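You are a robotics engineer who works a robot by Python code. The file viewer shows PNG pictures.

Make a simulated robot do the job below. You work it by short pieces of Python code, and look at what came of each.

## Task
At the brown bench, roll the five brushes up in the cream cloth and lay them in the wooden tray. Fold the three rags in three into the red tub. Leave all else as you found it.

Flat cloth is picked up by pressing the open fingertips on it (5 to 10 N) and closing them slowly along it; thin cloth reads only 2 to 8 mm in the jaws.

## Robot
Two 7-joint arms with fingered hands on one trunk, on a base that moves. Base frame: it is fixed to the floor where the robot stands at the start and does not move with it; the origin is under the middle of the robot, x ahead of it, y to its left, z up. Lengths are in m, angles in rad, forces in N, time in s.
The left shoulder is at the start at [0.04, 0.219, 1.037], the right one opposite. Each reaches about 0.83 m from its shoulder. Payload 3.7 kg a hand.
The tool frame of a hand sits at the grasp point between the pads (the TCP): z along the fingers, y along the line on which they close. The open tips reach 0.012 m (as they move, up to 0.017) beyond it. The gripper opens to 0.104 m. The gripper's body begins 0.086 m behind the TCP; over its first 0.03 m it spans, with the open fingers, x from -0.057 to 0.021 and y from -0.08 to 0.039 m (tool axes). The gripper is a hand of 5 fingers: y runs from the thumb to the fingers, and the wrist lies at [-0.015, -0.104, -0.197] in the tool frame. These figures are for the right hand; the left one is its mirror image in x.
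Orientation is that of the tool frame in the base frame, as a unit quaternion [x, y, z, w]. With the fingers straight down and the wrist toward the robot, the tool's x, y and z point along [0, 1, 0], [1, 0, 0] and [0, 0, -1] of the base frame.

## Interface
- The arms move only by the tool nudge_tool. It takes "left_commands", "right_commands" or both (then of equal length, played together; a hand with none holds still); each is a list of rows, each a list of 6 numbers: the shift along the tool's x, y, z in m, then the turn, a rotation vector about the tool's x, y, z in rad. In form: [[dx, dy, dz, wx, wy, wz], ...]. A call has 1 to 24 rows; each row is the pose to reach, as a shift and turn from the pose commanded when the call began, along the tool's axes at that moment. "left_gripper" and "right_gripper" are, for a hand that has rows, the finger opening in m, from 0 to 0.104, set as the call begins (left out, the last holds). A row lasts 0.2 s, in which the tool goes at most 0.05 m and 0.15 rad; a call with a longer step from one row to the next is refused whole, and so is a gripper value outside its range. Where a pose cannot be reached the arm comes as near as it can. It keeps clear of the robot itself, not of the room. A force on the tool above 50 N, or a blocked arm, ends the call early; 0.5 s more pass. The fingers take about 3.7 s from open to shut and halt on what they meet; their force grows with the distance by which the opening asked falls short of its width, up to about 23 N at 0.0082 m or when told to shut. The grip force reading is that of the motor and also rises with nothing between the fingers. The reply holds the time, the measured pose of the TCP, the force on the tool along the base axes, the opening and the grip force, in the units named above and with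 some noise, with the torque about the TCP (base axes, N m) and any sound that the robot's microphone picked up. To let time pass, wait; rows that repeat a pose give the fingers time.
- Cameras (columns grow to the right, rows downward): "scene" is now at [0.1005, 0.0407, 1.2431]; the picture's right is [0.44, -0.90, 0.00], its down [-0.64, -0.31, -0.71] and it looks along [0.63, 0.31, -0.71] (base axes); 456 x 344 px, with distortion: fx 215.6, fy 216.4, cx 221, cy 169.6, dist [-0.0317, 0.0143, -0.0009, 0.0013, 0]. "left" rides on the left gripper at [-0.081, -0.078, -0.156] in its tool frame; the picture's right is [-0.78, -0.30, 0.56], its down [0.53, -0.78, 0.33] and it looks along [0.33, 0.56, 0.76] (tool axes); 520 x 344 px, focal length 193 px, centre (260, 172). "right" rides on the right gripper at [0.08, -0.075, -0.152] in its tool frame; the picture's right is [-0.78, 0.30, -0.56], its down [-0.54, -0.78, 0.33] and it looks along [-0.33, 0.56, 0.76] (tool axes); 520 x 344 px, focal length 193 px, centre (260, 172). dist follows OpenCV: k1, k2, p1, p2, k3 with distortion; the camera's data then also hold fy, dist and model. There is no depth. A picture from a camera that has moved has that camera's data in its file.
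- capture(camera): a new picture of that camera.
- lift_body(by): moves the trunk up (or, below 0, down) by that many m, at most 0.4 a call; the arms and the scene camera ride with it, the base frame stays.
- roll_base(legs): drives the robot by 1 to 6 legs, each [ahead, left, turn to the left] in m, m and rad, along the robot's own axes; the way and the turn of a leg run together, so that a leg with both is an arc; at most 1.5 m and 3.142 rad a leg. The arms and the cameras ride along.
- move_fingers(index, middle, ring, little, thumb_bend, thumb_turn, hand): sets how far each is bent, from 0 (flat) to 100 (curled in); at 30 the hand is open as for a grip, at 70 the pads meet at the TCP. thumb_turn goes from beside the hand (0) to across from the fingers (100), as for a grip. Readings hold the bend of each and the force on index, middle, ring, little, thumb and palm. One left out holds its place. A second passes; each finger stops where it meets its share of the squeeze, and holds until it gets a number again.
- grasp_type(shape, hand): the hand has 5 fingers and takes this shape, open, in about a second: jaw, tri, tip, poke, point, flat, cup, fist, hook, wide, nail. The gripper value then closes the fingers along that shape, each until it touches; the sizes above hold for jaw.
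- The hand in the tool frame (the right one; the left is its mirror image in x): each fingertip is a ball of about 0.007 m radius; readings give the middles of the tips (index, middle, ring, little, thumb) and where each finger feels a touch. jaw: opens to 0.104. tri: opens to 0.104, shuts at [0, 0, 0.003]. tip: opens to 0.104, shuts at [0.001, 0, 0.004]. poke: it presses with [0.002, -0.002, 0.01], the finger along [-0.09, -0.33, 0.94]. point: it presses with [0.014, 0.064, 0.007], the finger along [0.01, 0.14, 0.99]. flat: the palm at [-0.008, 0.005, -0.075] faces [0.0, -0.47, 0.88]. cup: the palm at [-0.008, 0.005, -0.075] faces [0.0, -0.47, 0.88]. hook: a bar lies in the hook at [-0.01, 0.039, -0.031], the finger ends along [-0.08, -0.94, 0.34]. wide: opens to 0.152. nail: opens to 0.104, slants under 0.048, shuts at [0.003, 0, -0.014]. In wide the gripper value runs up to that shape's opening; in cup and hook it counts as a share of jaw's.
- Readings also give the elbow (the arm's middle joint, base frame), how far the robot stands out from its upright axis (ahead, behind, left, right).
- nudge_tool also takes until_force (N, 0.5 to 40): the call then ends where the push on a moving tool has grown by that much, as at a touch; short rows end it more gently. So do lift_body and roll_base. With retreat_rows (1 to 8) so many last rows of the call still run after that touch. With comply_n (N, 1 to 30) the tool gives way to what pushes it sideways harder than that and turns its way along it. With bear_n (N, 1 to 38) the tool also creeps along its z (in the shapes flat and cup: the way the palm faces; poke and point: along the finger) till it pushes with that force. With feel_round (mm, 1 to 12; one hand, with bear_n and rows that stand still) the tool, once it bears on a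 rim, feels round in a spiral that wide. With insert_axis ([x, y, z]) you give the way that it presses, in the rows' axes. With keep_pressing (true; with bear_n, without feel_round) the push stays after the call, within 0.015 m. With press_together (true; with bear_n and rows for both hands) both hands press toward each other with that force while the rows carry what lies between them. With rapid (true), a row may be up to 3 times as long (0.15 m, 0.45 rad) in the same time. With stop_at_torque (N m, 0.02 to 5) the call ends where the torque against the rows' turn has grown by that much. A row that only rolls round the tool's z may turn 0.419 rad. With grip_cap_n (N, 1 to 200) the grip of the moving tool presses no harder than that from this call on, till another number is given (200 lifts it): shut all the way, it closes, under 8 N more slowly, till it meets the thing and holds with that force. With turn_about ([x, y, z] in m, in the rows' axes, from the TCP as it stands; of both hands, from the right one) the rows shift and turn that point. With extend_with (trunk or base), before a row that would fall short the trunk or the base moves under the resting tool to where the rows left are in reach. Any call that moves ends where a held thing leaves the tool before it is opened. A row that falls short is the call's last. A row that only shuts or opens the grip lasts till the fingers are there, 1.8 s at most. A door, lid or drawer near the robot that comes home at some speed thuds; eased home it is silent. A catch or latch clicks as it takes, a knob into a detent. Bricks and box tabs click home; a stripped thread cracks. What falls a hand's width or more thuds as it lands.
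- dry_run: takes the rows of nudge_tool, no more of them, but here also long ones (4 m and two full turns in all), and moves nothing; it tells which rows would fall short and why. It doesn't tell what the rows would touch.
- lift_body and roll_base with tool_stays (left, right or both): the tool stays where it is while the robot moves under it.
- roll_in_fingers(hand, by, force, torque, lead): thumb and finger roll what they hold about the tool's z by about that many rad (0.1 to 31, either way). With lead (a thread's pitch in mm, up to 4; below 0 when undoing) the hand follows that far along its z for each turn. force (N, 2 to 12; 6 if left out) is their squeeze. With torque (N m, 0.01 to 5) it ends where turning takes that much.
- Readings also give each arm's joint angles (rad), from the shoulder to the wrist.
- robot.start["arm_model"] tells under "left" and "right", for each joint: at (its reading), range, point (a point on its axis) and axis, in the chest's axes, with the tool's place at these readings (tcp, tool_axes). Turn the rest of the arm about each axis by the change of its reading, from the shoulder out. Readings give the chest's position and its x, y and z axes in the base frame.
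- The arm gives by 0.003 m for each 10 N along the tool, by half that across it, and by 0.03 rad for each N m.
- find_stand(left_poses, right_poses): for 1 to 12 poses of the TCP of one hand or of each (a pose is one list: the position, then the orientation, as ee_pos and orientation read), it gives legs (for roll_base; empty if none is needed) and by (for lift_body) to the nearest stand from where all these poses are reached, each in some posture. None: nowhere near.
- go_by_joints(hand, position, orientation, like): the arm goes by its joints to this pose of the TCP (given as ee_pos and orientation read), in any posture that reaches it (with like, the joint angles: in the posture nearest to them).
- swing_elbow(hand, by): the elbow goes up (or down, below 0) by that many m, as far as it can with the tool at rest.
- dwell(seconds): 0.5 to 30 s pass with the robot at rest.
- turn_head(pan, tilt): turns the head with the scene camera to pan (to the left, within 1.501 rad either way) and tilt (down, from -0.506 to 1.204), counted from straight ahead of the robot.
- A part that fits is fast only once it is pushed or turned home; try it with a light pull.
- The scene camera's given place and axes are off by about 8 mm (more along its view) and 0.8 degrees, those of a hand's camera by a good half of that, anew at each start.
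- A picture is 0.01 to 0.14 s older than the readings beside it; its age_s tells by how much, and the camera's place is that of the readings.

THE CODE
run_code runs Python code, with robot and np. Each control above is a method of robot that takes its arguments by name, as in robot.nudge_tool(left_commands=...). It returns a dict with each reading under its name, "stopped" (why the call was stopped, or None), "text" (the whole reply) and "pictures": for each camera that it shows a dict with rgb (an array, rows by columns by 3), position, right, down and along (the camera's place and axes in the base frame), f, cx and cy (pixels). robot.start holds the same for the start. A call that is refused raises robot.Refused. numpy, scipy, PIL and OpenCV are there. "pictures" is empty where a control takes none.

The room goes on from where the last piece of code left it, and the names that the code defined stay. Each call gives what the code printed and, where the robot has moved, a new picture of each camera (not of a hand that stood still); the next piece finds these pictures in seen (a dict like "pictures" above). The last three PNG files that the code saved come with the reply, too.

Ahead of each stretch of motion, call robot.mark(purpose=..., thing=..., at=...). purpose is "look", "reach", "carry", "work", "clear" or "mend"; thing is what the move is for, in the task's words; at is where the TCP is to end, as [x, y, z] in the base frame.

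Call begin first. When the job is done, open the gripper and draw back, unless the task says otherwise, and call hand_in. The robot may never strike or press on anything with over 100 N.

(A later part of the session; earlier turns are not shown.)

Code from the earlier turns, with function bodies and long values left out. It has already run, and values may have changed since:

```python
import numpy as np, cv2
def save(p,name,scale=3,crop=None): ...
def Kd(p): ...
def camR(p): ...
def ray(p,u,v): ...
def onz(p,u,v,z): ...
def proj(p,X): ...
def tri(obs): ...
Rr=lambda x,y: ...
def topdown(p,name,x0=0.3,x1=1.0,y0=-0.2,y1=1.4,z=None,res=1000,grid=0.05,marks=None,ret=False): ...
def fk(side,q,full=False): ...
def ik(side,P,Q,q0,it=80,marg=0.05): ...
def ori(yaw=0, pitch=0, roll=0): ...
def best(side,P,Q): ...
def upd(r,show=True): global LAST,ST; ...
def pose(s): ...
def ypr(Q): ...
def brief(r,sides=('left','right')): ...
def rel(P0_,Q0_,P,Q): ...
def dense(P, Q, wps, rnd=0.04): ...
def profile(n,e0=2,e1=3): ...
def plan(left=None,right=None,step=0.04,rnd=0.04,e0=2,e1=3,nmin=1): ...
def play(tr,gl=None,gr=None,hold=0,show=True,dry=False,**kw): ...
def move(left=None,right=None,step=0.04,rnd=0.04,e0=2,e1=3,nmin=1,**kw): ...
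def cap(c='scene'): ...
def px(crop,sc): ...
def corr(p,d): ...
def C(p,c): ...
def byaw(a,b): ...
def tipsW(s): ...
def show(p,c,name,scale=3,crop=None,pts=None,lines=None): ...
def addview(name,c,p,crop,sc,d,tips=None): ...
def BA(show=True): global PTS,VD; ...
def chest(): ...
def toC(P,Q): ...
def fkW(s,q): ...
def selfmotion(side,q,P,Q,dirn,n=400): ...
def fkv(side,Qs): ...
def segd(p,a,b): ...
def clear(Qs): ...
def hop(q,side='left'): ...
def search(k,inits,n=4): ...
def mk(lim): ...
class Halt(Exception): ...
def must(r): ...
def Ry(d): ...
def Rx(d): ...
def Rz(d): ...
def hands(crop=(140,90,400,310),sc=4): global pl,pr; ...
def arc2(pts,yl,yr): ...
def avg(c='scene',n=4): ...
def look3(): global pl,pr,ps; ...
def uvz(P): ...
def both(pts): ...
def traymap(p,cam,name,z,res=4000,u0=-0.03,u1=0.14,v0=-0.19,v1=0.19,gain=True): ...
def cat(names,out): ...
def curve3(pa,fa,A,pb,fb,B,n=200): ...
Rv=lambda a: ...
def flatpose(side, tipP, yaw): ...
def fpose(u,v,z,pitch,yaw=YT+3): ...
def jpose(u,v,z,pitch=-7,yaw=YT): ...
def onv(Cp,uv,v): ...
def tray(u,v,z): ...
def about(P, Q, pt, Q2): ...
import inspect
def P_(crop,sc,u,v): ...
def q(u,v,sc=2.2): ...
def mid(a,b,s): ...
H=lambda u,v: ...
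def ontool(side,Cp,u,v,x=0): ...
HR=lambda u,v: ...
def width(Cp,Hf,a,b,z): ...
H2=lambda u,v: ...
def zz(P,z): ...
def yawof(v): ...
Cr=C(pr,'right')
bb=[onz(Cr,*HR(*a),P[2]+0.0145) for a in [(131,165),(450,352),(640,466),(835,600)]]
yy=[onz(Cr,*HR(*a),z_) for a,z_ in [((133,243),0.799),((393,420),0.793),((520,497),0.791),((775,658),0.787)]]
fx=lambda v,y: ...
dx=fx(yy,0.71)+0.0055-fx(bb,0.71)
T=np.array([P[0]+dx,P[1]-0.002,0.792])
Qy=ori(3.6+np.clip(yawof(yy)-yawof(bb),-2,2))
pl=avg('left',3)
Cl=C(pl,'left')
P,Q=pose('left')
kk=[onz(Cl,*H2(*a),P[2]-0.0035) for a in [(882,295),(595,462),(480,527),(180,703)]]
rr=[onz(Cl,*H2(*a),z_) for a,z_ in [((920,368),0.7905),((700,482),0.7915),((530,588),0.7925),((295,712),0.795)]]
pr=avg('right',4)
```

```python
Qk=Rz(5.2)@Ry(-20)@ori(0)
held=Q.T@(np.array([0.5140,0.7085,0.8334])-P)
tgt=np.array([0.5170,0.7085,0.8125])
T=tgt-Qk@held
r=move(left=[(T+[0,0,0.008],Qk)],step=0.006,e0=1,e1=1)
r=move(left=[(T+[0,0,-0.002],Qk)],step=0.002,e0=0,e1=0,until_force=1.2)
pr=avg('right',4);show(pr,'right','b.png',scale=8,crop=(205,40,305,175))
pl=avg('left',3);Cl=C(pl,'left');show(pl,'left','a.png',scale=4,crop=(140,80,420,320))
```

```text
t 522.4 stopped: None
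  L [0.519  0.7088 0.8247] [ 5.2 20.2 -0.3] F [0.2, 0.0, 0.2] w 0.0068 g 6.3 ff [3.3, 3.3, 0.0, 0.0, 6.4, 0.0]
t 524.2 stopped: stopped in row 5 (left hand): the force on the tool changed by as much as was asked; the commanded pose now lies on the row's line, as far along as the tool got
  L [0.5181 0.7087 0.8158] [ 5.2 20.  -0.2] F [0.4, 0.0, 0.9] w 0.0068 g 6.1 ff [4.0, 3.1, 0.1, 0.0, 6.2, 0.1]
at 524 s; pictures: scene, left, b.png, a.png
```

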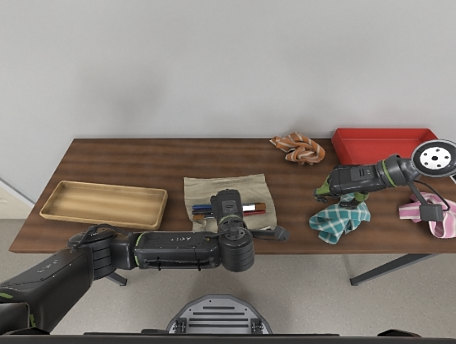

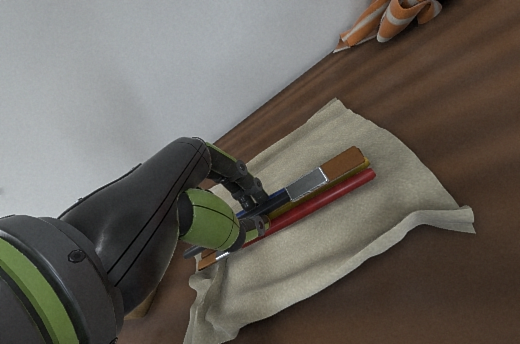

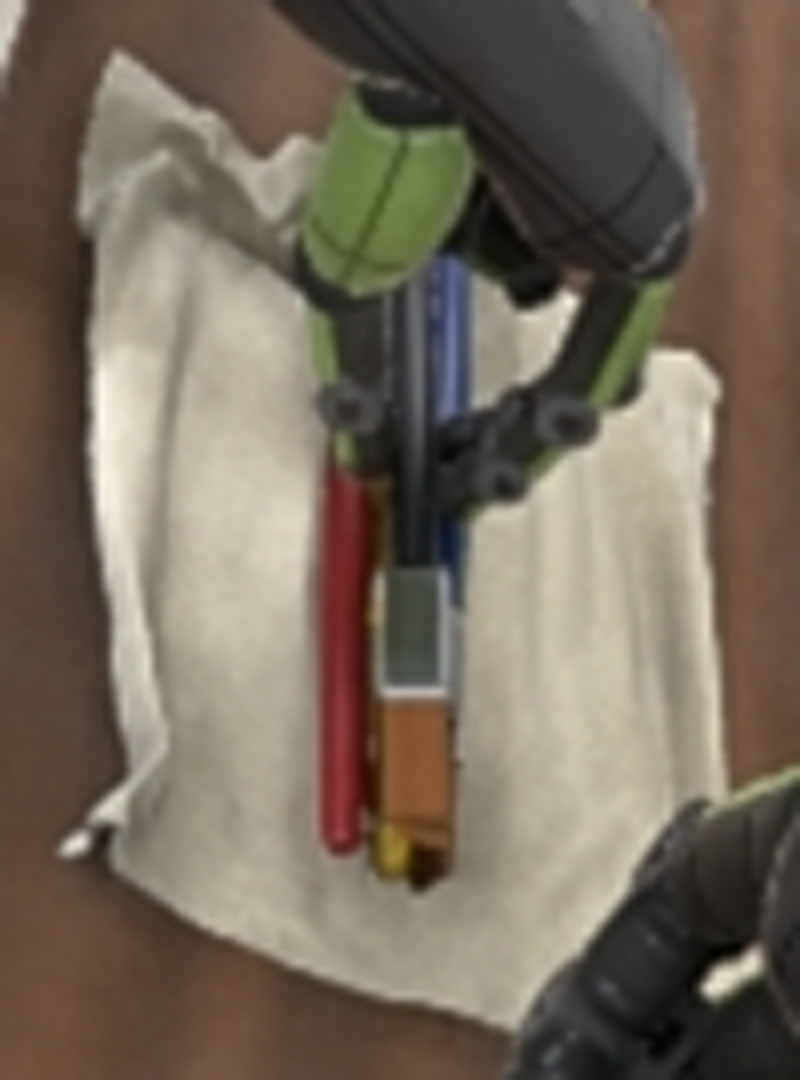

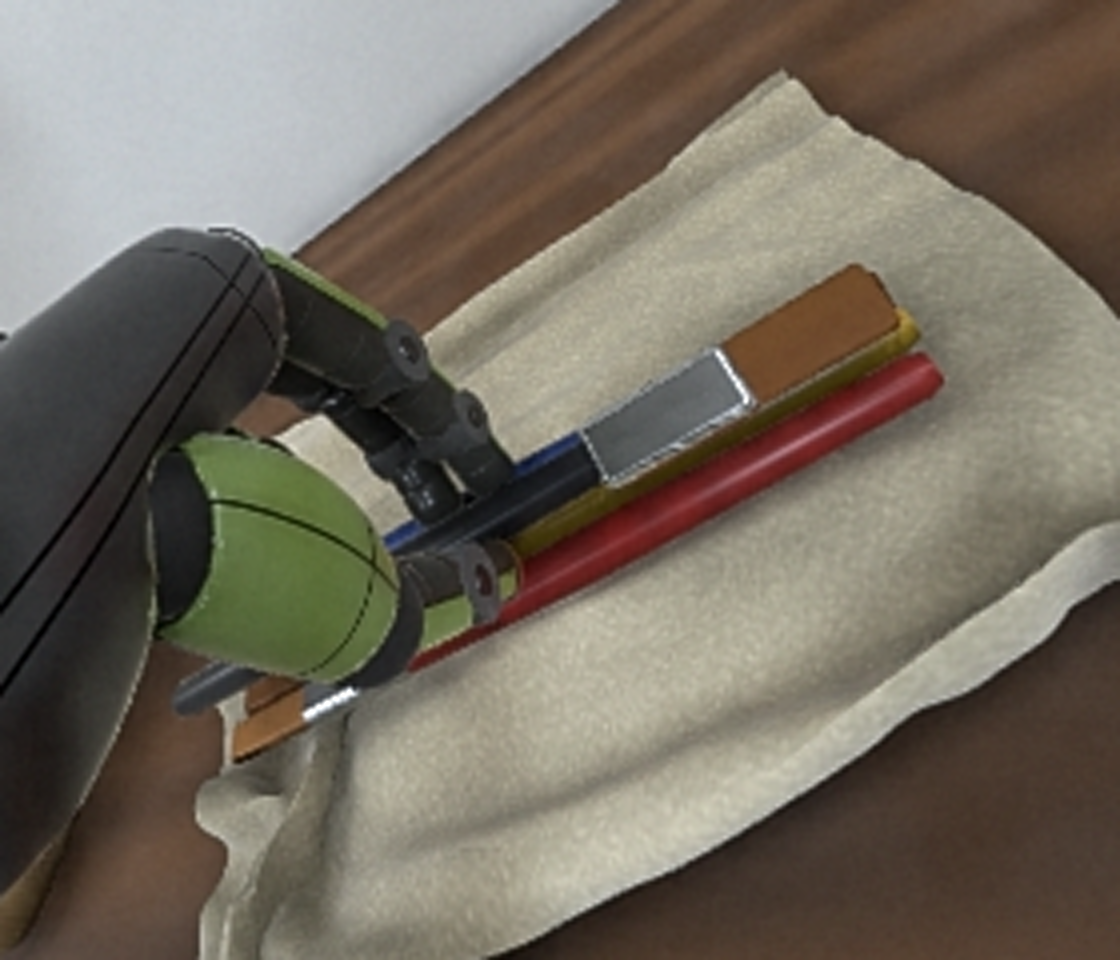

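```python
r=upd(robot.nudge_tool(left_commands=[[0,0,-0.0008,0,0,0]]*3,left_gripper=0.017))
P,Q=pose('left')
robot.mark(purpose='mend',thing='cream cloth',at=[0.44,0.81,0.80])
r=move(left=[(P+[-0.006,0,0.03],Q),(np.array([0.47,0.80,0.875]),ori(-40)),(np.array([0.445,0.86,0.875]),ori(-85))],step=0.03,rnd=0.02,e0=1,e1=3)
upd(robot.grasp_type(shape='tri',hand='right'),False)
p=avg('scene',6);Cs=C(p,'scene')
topdown(Cs,'t.png',0.38,0.75,0.5,0.95,z=0.79,res=2600)
pr=avg('right',4);show(pr,'right','b.png',scale=8,crop=(205,40,305,175))
pl=avg('left',4);Cl=C(pl,'left');show(pl,'left','a.png',scale=5,crop=(140,60,340,260))
```

```text
t 525.9 stopped: None
  L [0.5178 0.7076 0.8168] [ 5.2 20.  -0.2] F [0.3, -0.2, 0.2] w 0.0152 g 0.1 ff [0.1, 0.0, 0.1, 0.0, 0.0, 0.0]
  R [0.4795 0.46   0.8989] [74.9  0.1  0.2] F [1.0, -0.3, 0.6] w 0.0264 g 0.1 ff [0.0, 0.1, 0.1, 0.0, 0.0, 0.0]
t 530.6 stopped: None
  L [0.4449 0.8601 0.875 ] [-85.1  -0.2  -0.1] F [0.2, 0.3, 0.3] w 0.0152 g 0.0 ff [0.0, 0.1, 0.0, 0.0, 0.0, 0.0]
at 531 s; pictures: scene, right, left, t.png, b.png, a.png
```

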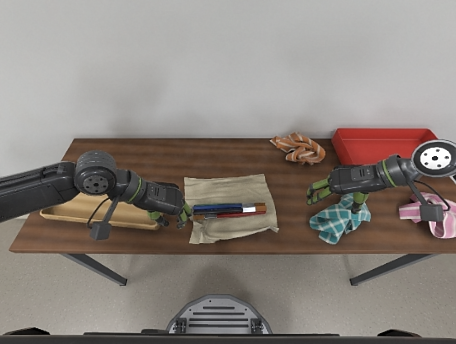

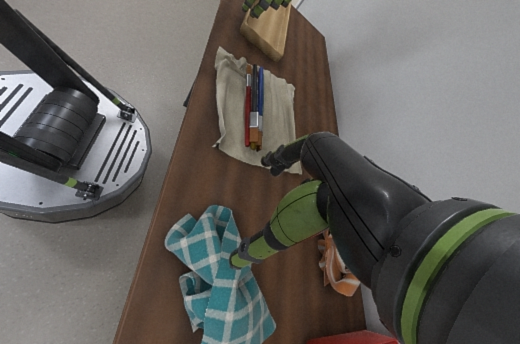

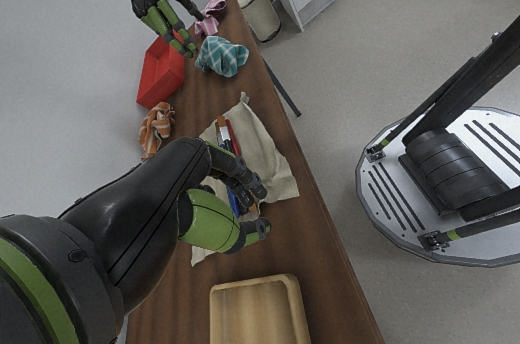

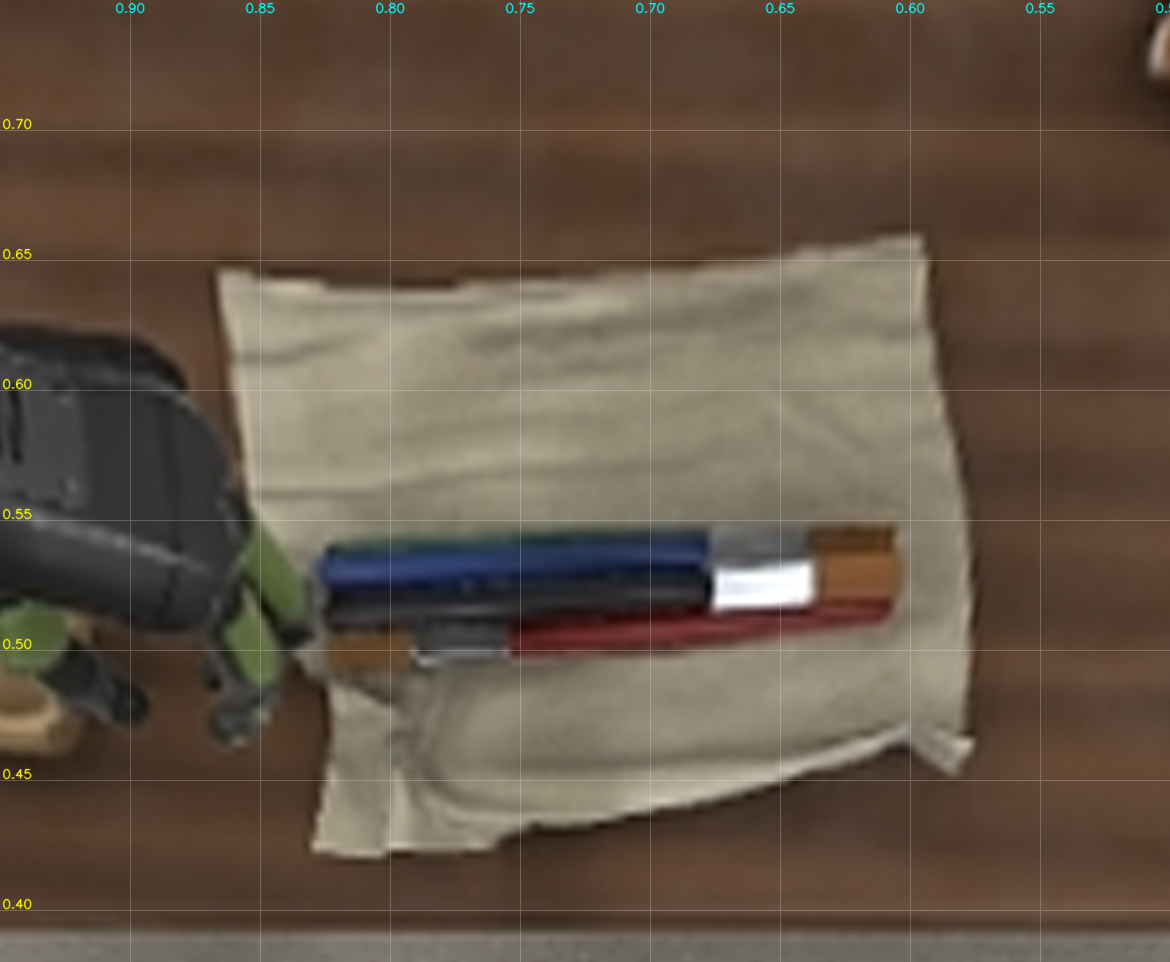

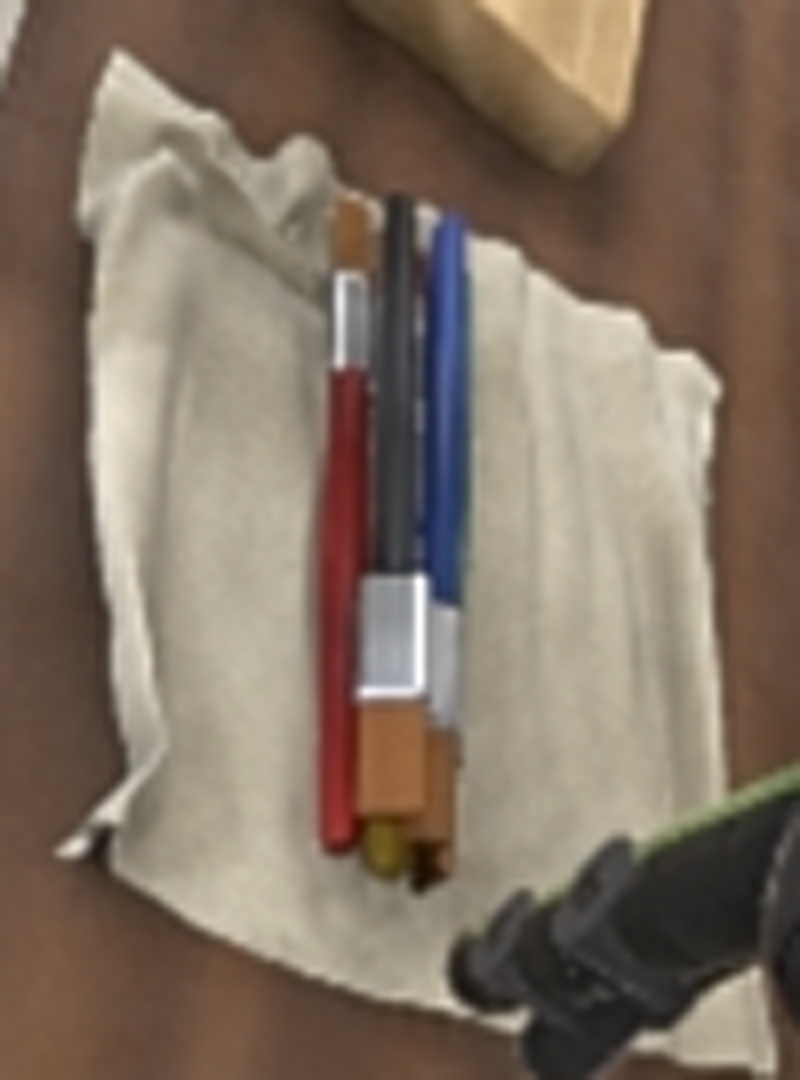

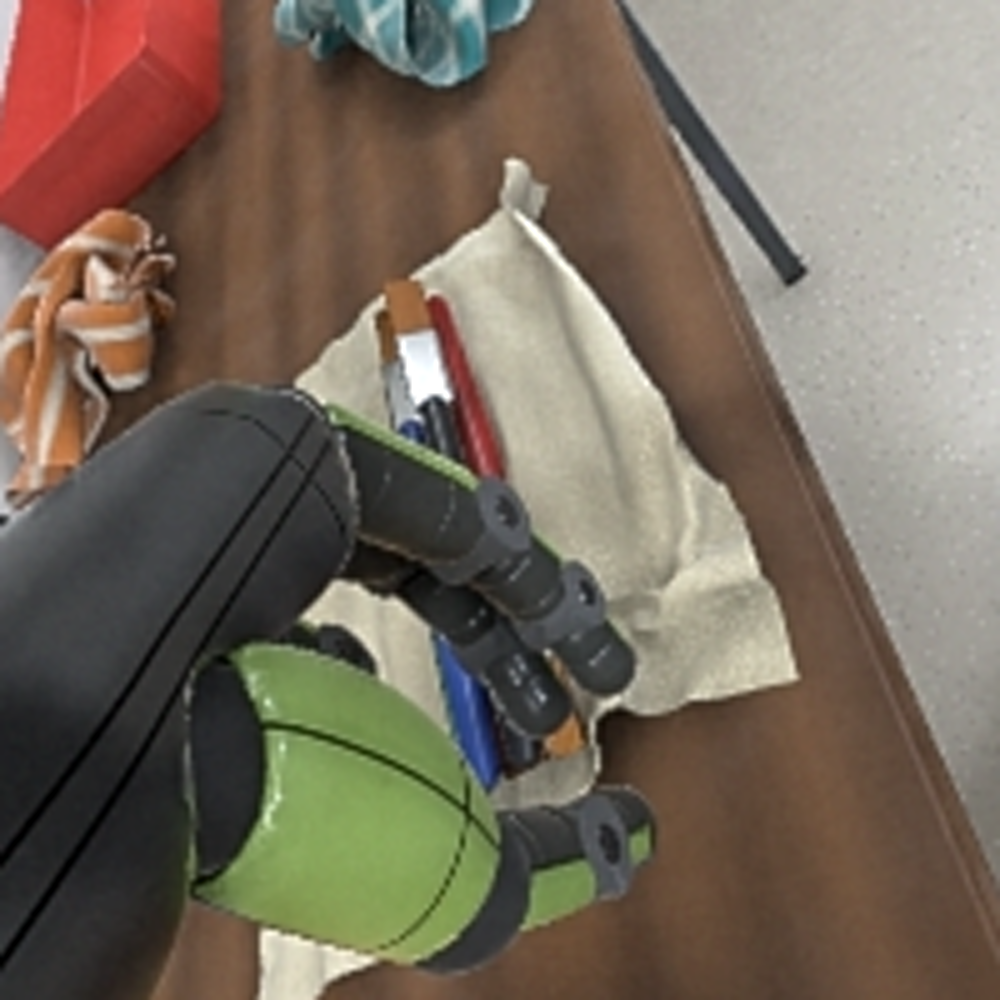

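```python
robot.mark(purpose='reach',thing='cream cloth',at=[0.437,0.803,0.795])
r=move(left=[(np.array([0.437,0.803,0.828]),ori(-88))],right=[(np.array([0.465,0.56,0.87]),ori(35)),(np.array([0.462,0.607,0.835]),ori(12))],step=0.025,rnd=0.03,gl=0.024,gr=0.03,hold=2)
pl=avg('left',4);Cl=C(pl,'left');show(pl,'left','a.png',scale=6,crop=(170,80,340,260))
pr=avg('right',4);Cr=C(pr,'right');show(pr,'right','b.png',scale=5,crop=(100,100,330,280))
print(tipsW('left')[[0,1,4]],tipsW('right')[[0,1,4]])
```

```text
t 535.8 stopped: None
  L [0.4374 0.8035 0.8287] [-87.9  -0.    0. ] F [0.4, 0.4, 0.3] w 0.0214 g 0.1 ff [0.0, 0.0, 0.0, 0.0, 0.0, 0.0]
  R [0.4619 0.6072 0.8349] [12.   0.1  0.2] F [0.5, -0.3, 0.9] w 0.03 g 0.0 ff [0.0, 0.0, 0.0, 0.0, 0.1, 0.1]
[[0.4289 0.7839 0.8255]
 [0.4476 0.785  0.8248]
 [0.4362 0.8237 0.8258]] [[0.4816 0.6207 0.8308]
 [0.4853 0.6028 0.8307]
 [0.4392 0.6022 0.832 ]]
at 536 s; pictures: scene, right, left, a.png, b.png
```

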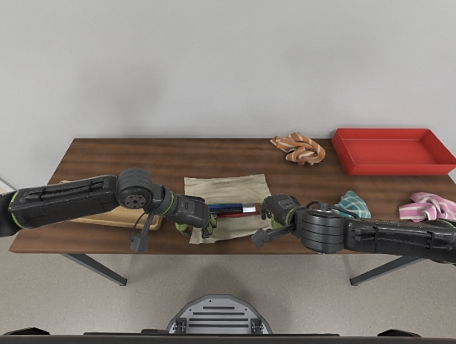

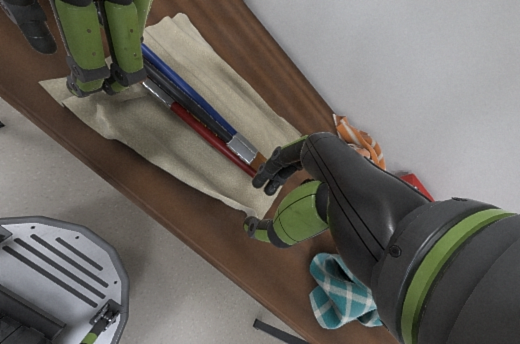

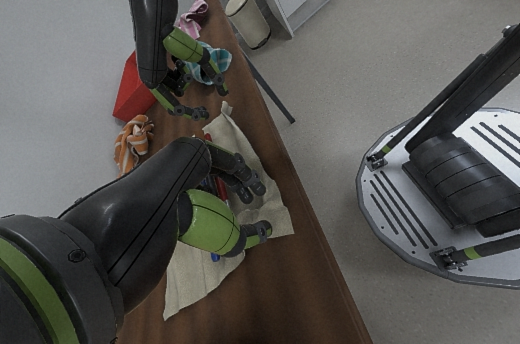

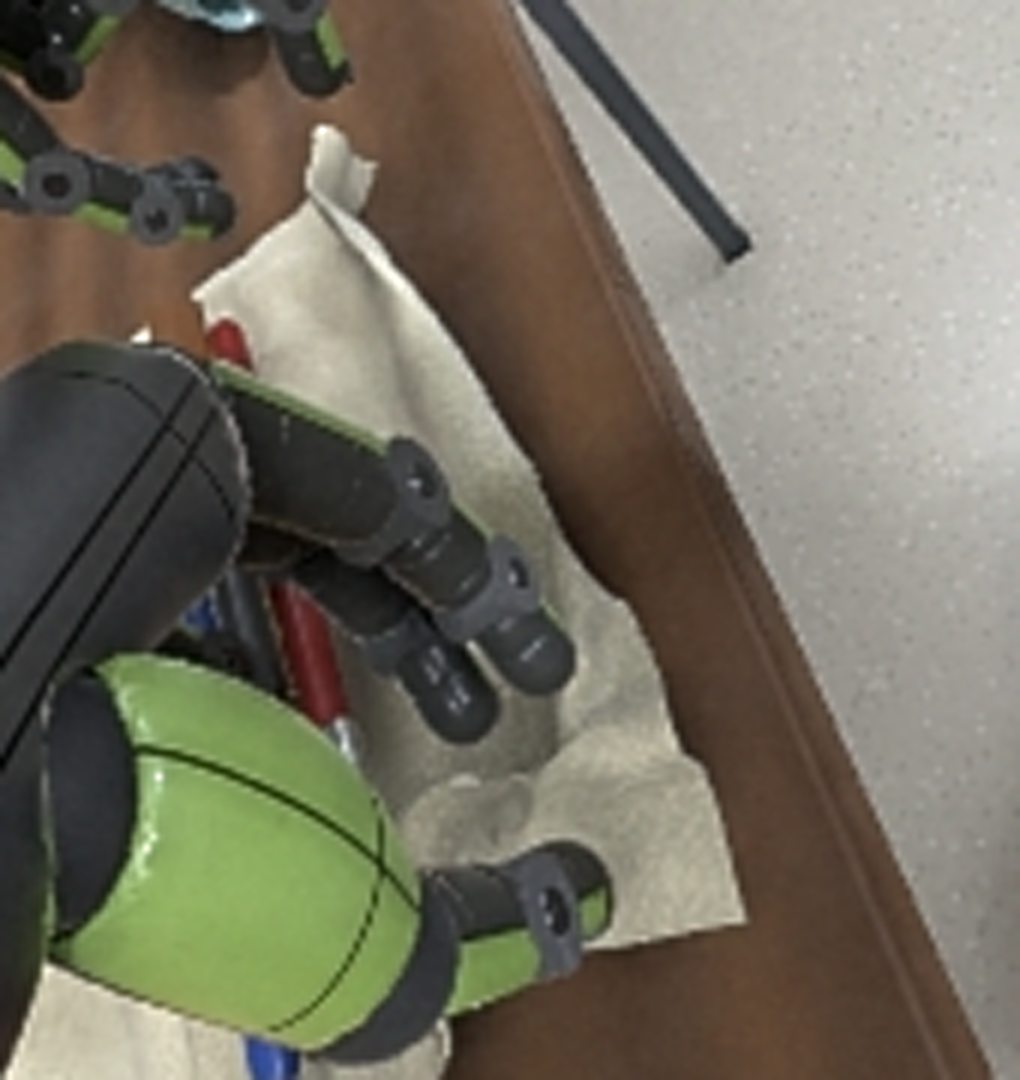

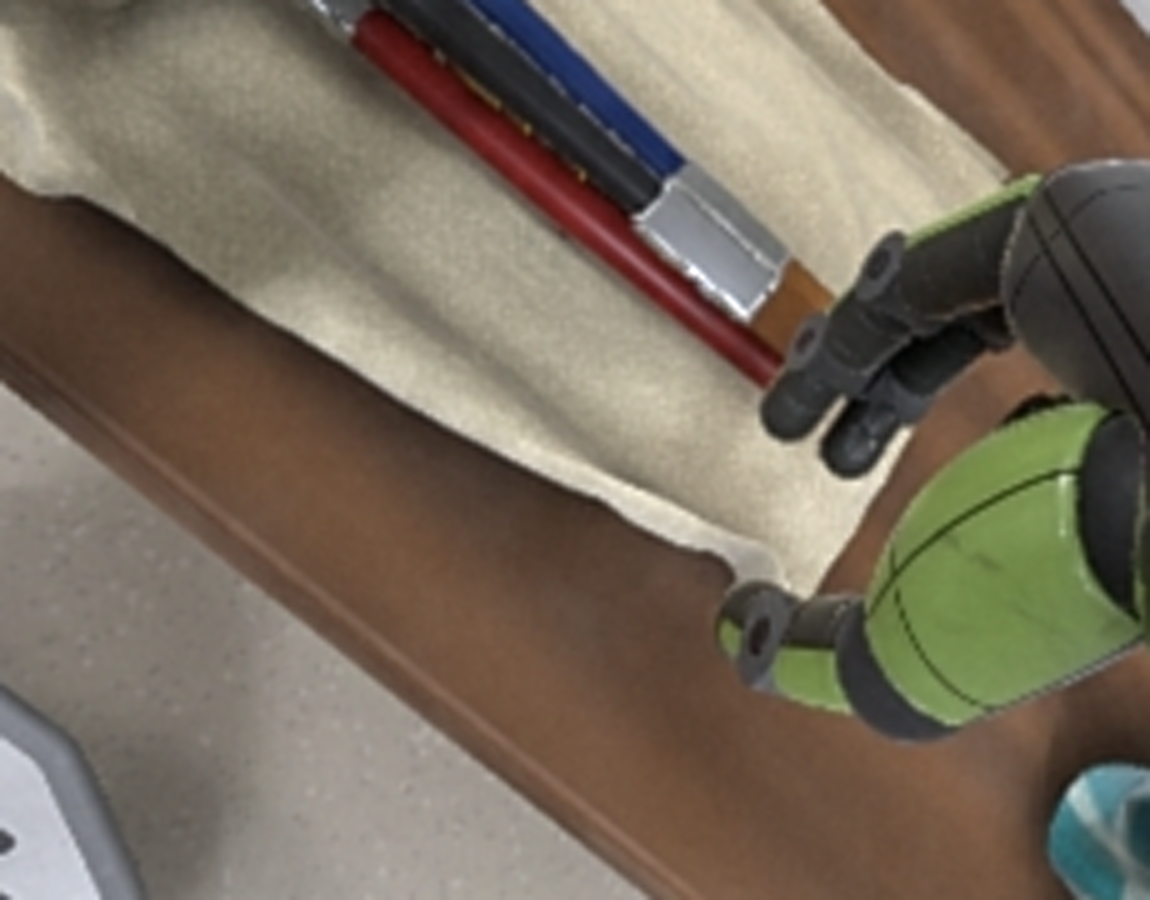

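```python
A=lambda u,v:(170+u/6-.5,80+v/6-.5); Bq=lambda u,v:(100+u/5-.5,100+v/5-.5)
print('kink',tri([(Cl,*A(316,197)),(Cr,*Bq(765,545))]))
print('strip kink',tri([(Cl,*A(358,215)),(Cr,*Bq(725,565))]))
print('left notch',tri([(Cl,*A(628,603)),(Cr,*Bq(35,192))]))
print('left corner',onz(Cl,*A(746,922),0.784),'ridge at hem',onz(Cl,*A(695,762),0.790),'side',onz(Cl,*A(590,950),0.784), 'ridge',onz(Cl,*A(590,738),0.795))
Ls=[A(*a) for a in [(316,197),(380,280),(440,325),(480,385),(535,465),(555,530),(590,578),(628,603)]]
Rs=[Bq(*a) for a in [(765,545),(690,512),(600,480),(500,445),(400,400),(300,335),(200,272),(130,220),(80,196)]]
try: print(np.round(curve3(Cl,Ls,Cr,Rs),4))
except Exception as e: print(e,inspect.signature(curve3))
```

```text
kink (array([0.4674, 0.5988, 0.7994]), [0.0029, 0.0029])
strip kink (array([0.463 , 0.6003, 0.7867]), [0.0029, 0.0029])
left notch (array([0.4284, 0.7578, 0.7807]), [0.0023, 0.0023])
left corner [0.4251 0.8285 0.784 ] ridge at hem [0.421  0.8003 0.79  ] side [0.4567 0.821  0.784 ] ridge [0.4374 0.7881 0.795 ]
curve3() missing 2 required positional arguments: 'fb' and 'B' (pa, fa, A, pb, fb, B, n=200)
at 536 s; pictures: none, as the robot has not moved
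```

```python
r=move(left=[(np.array([0.437,0.8005,0.798]),ori(-88))],right=[(np.array([0.4645,0.610,0.7965]),ori(14))],step=0.01,e0=1,e1=2,gl=0.024)
r=upd(robot.nudge_tool(left_commands=[[0]*6]*6,bear_n=6))
ds=[.003,.006,.009,.011,.012,.012,.012,.012]
r=upd(robot.nudge_tool(left_commands=[[0,d,0,0,0,0] for d in ds],left_gripper=0.0,bear_n=6,grip_cap_n=15))
r=upd(robot.nudge_tool(right_commands=[[0,d,0,0,0,0] for d in (0,0,0.001,0.002,0.002,0.002)],right_gripper=0.0,grip_cap_n=15))
hands()
```

```text
t 537.3 stopped: None
  L [0.4363 0.8007 0.7974] [-87.9  -0.    0. ] F [0.2, 0.3, 0.3] w 0.0214 g 0.0 ff [0.0, 0.1, 0.0, 0.0, 0.0, 0.0]
  R [0.4648 0.6091 0.7965] [13.6 -0.2 -0.1] F [1.1, -0.1, 0.3] w 0.03 g 0.1 ff [0.0, 0.0, 0.0, 0.0, 0.0, 0.0]
t 539.0 stopped: None
  L [0.4372 0.7998 0.7934] [-87.9   0.2  -0. ] F [-0.1, 0.7, 6.8] w 0.025 g 3.4 ff [0.0, 0.0, 0.0, 0.1, 3.4, 0.0]
  R [0.4646 0.609  0.7967] [13.6 -0.2 -0.1] F [0.7, 0.0, 0.7] w 0.03 g 0.0 ff [0.0, 0.0, 0.0, 0.0, 0.0, 0.0]
t 541.1 stopped: None
  L [0.4379 0.7886 0.7925] [-87.9   0.2  -0. ] F [1.2, 1.3, 6.9] w 0.0054 g 15.1 ff [0.2, 0.1, 0.1, 0.0, 0.0, 0.0]
  R [0.4647 0.6089 0.7966] [13.6 -0.2 -0.1] F [0.8, -0.2, 0.8] w 0.03 g 0.1 ff [0.1, 0.1, 0.1, 0.0, 0.1, 0.0]
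t 543.9 stopped: None
  L [0.4379 0.7884 0.7927] [-87.9   0.2   0.1] F [1.0, 2.1, 7.8] w 0.0034 g 14.9 ff [0.5, 0.0, 0.0, 0.1, 0.1, 0.1]
  R [0.4672 0.6091 0.797 ] [13.6 -0.2 -0.1] F [0.6, -0.2, 0.6] w 0.0 g 14.9 ff [0.0, 0.0, 0.0, 0.0, 0.0, 0.0]
at 544 s; pictures: scene, right, left, a.png, b.png
```

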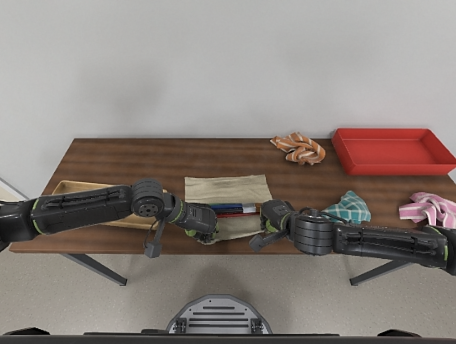

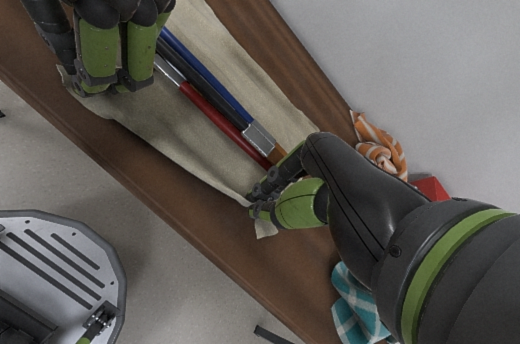

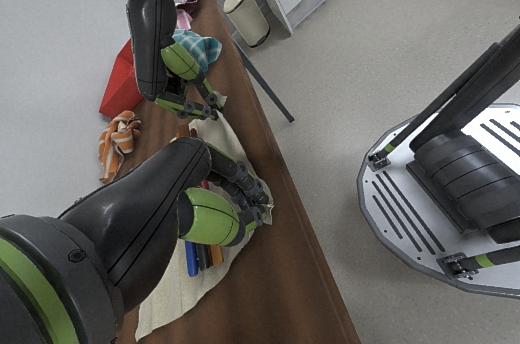

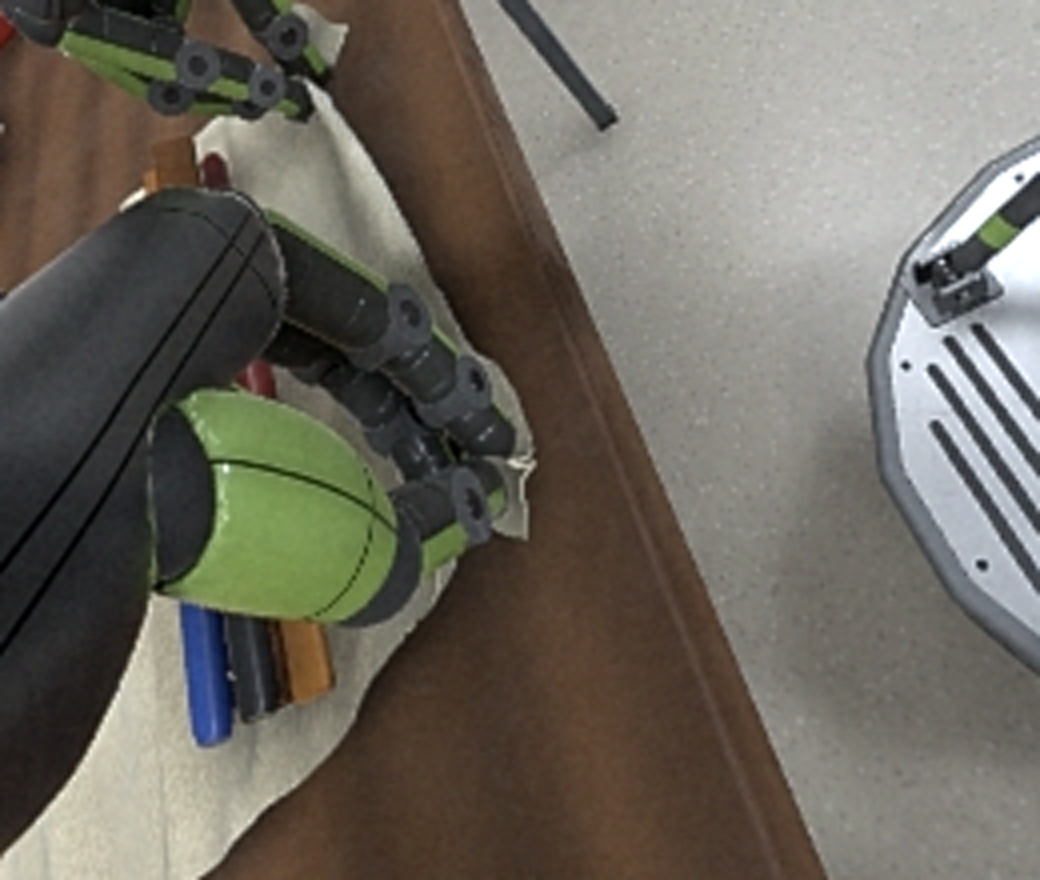

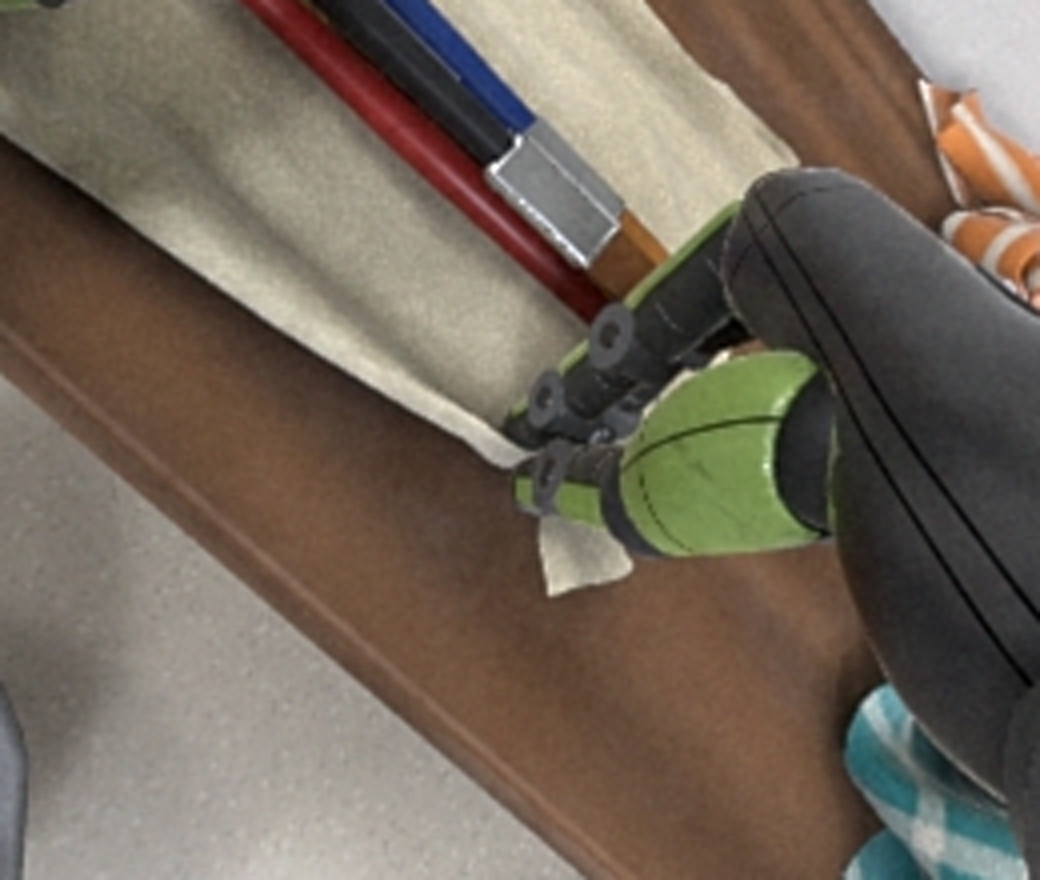

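```python
def LP(x,h,t,y,yaw=-88): 
    Q=Ry(t)@ori(yaw); return (np.array([x,y,0.782+h/1000])-Q[:,2]*0.004,Q)
def RP(x,h,t,y,yaw=8):
    Q=Ry(t)@ori(yaw); return (np.array([x,y,0.779+h/1000])-Q[:,2]*0.004,Q)
Lp=[LP(0.441,24,5,0.792),LP(0.454,44,15,0.797),LP(0.492,61,28,0.800),LP(0.518,56,38,0.801),LP(0.533,46,45,0.801),LP(0.541,37,48,0.801)]
Rp=[RP(0.470,23,5,0.610,12),RP(0.478,34,14,0.612,10),RP(0.506,46,26,0.613),RP(0.526,43,36,0.614),RP(0.537,37,42,0.614),RP(0.544,30,45,0.614)]
d=play(plan(left=Lp,right=Rp,step=0.02,rnd=0.01),dry=True)
if 'every row' in d['text']:
    robot.mark(purpose='work',thing='cream cloth',at=Lp[-1][0].tolist())
    r=move(left=Lp[:3],right=Rp[:3],step=0.012,rnd=0.012,e0=2,e1=1)
    p=avg('scene',4);show(p,'scene','s.png',scale=8,crop=(165,160,305,260))
    hands()
```

```text
16 rows; dry: every row is in reach
left fingertips at the last pose, as now bent (base frame): [[0.536, 0.793, 0.822], [0.548, 0.796, 0.81], [0.608, 0.806, 0.844], [0.62, 0.808, 0.838], [0.541, 0.805, 0.819]]
right fingertips at the last pose, as now bent (base frame): [[0.544, 0.624, 0.808], [0.545, 0.608, 0.806], [0.591, 0.59, 0.86], [0.595, 0.578, 0.862], [0.538, 0.614, 0.815]]
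t 547.4 stopped: None
  L [0.4934 0.7995 0.8435] [-87.6  -1.4 -27.9] F [-0.4, 0.5, 0.0] w 0.0032 g 15.3 ff [0.0, 0.0, 0.0, 0.0, 0.0, 0.1]
  R [0.5075 0.6133 0.829 ] [  7.6 -25.6   3.6] F [0.2, 0.8, 0.7] w 0.0 g 15.6 ff [0.1, 0.1, 0.0, 0.0, 0.1, 0.0]
at 547 s; pictures: scene, right, left, s.png, a.png, b.png
```

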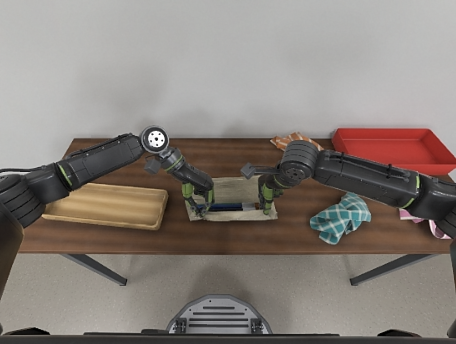

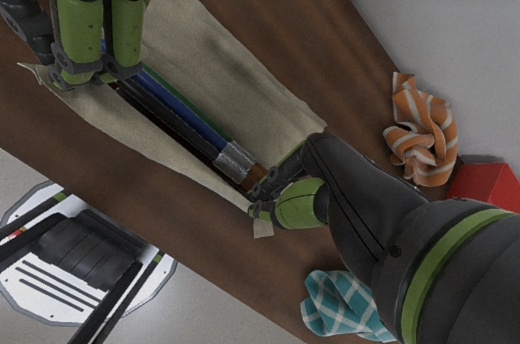

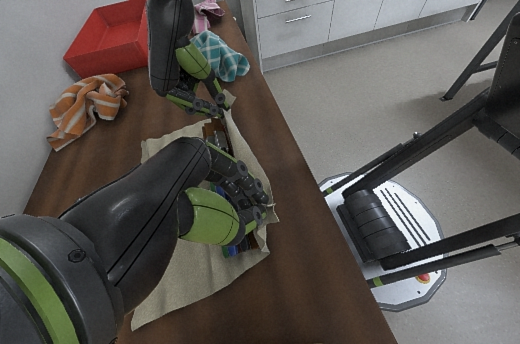

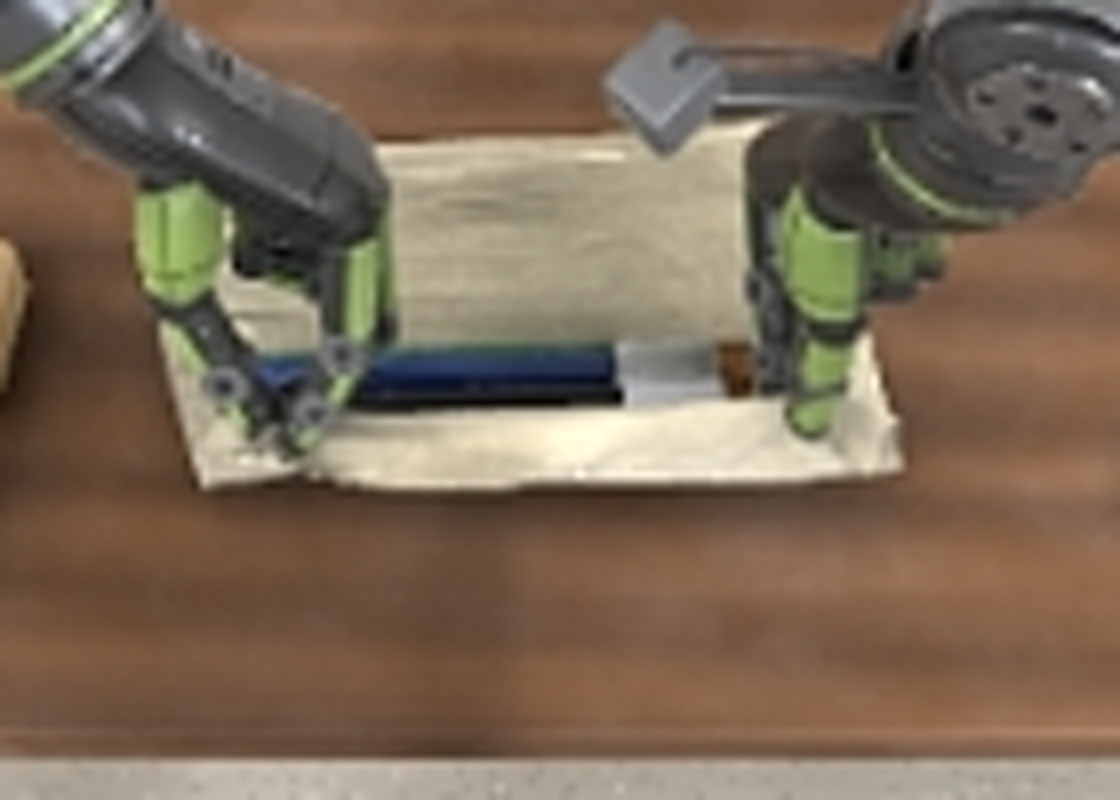

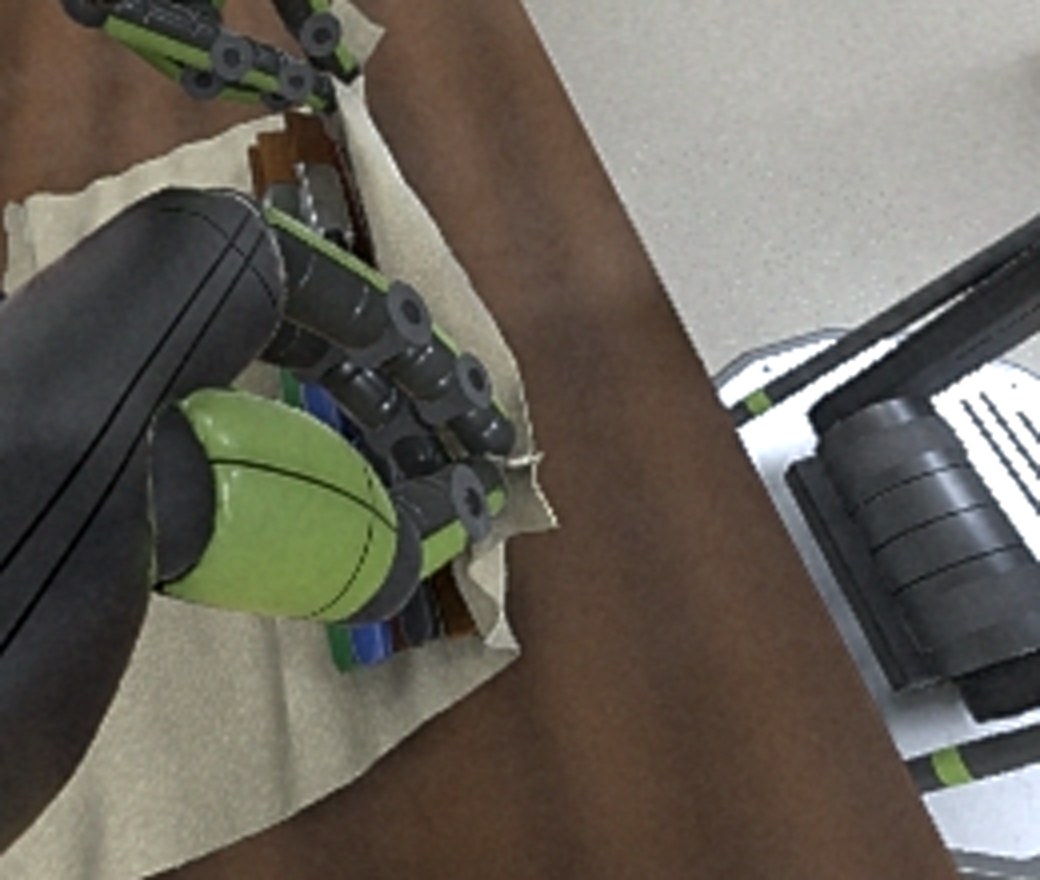

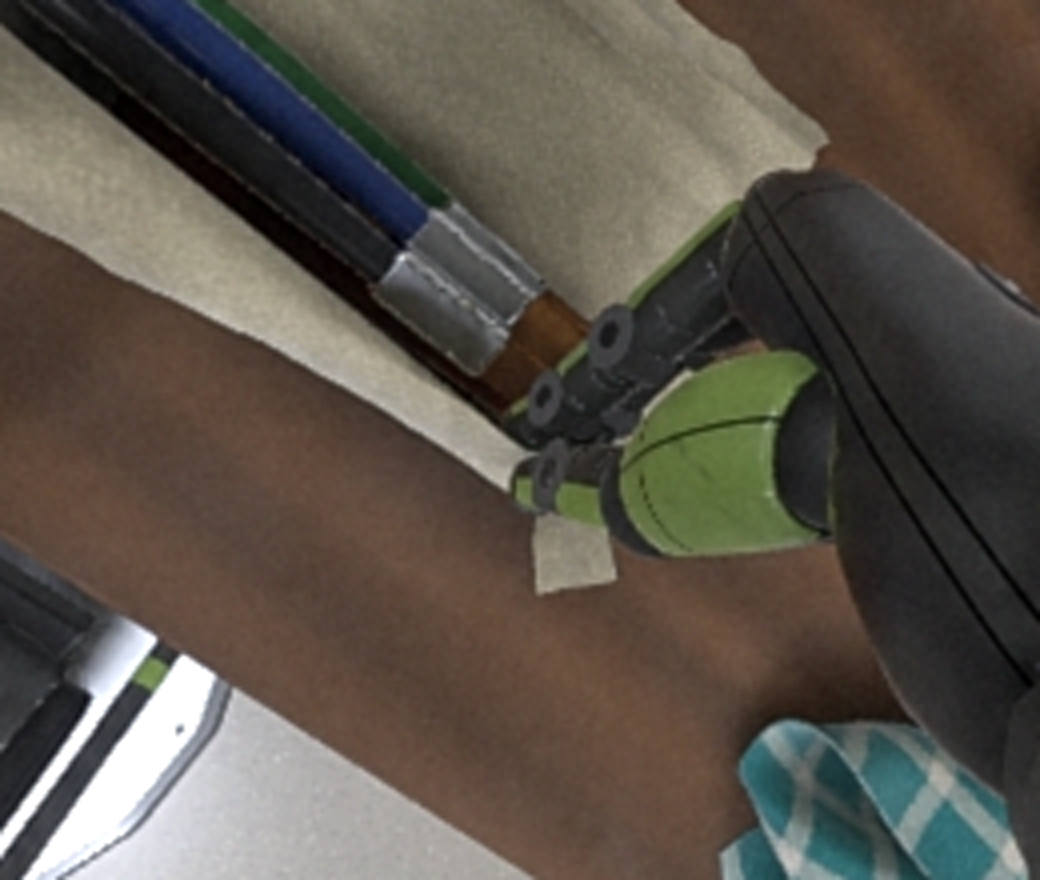

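```python
r=move(left=Lp[3:],right=Rp[3:],step=0.01,rnd=0.012,e0=1,e1=2)
p=avg('scene',4);show(p,'scene','s.png',scale=8,crop=(165,160,305,260))
hands(crop=(100,70,400,310),sc=3.6)
```

```text
t 550.5 stopped: None
  L [0.5444 0.8014 0.8215] [-87.4  -1.9 -48.1] F [-0.8, 0.6, 1.1] w 0.0024 g 14.0 ff [0.1, 0.0, 0.1, 0.0, 0.0, 0.0]
  R [0.5477 0.6138 0.8132] [  5.7 -44.6   5.8] F [0.9, 1.0, 3.7] w 0.0 g 14.2 ff [0.0, 3.1, 0.1, 0.0, 0.0, 0.1]
at 552 s; pictures: scene, right, left, s.png, a.png, b.png
```

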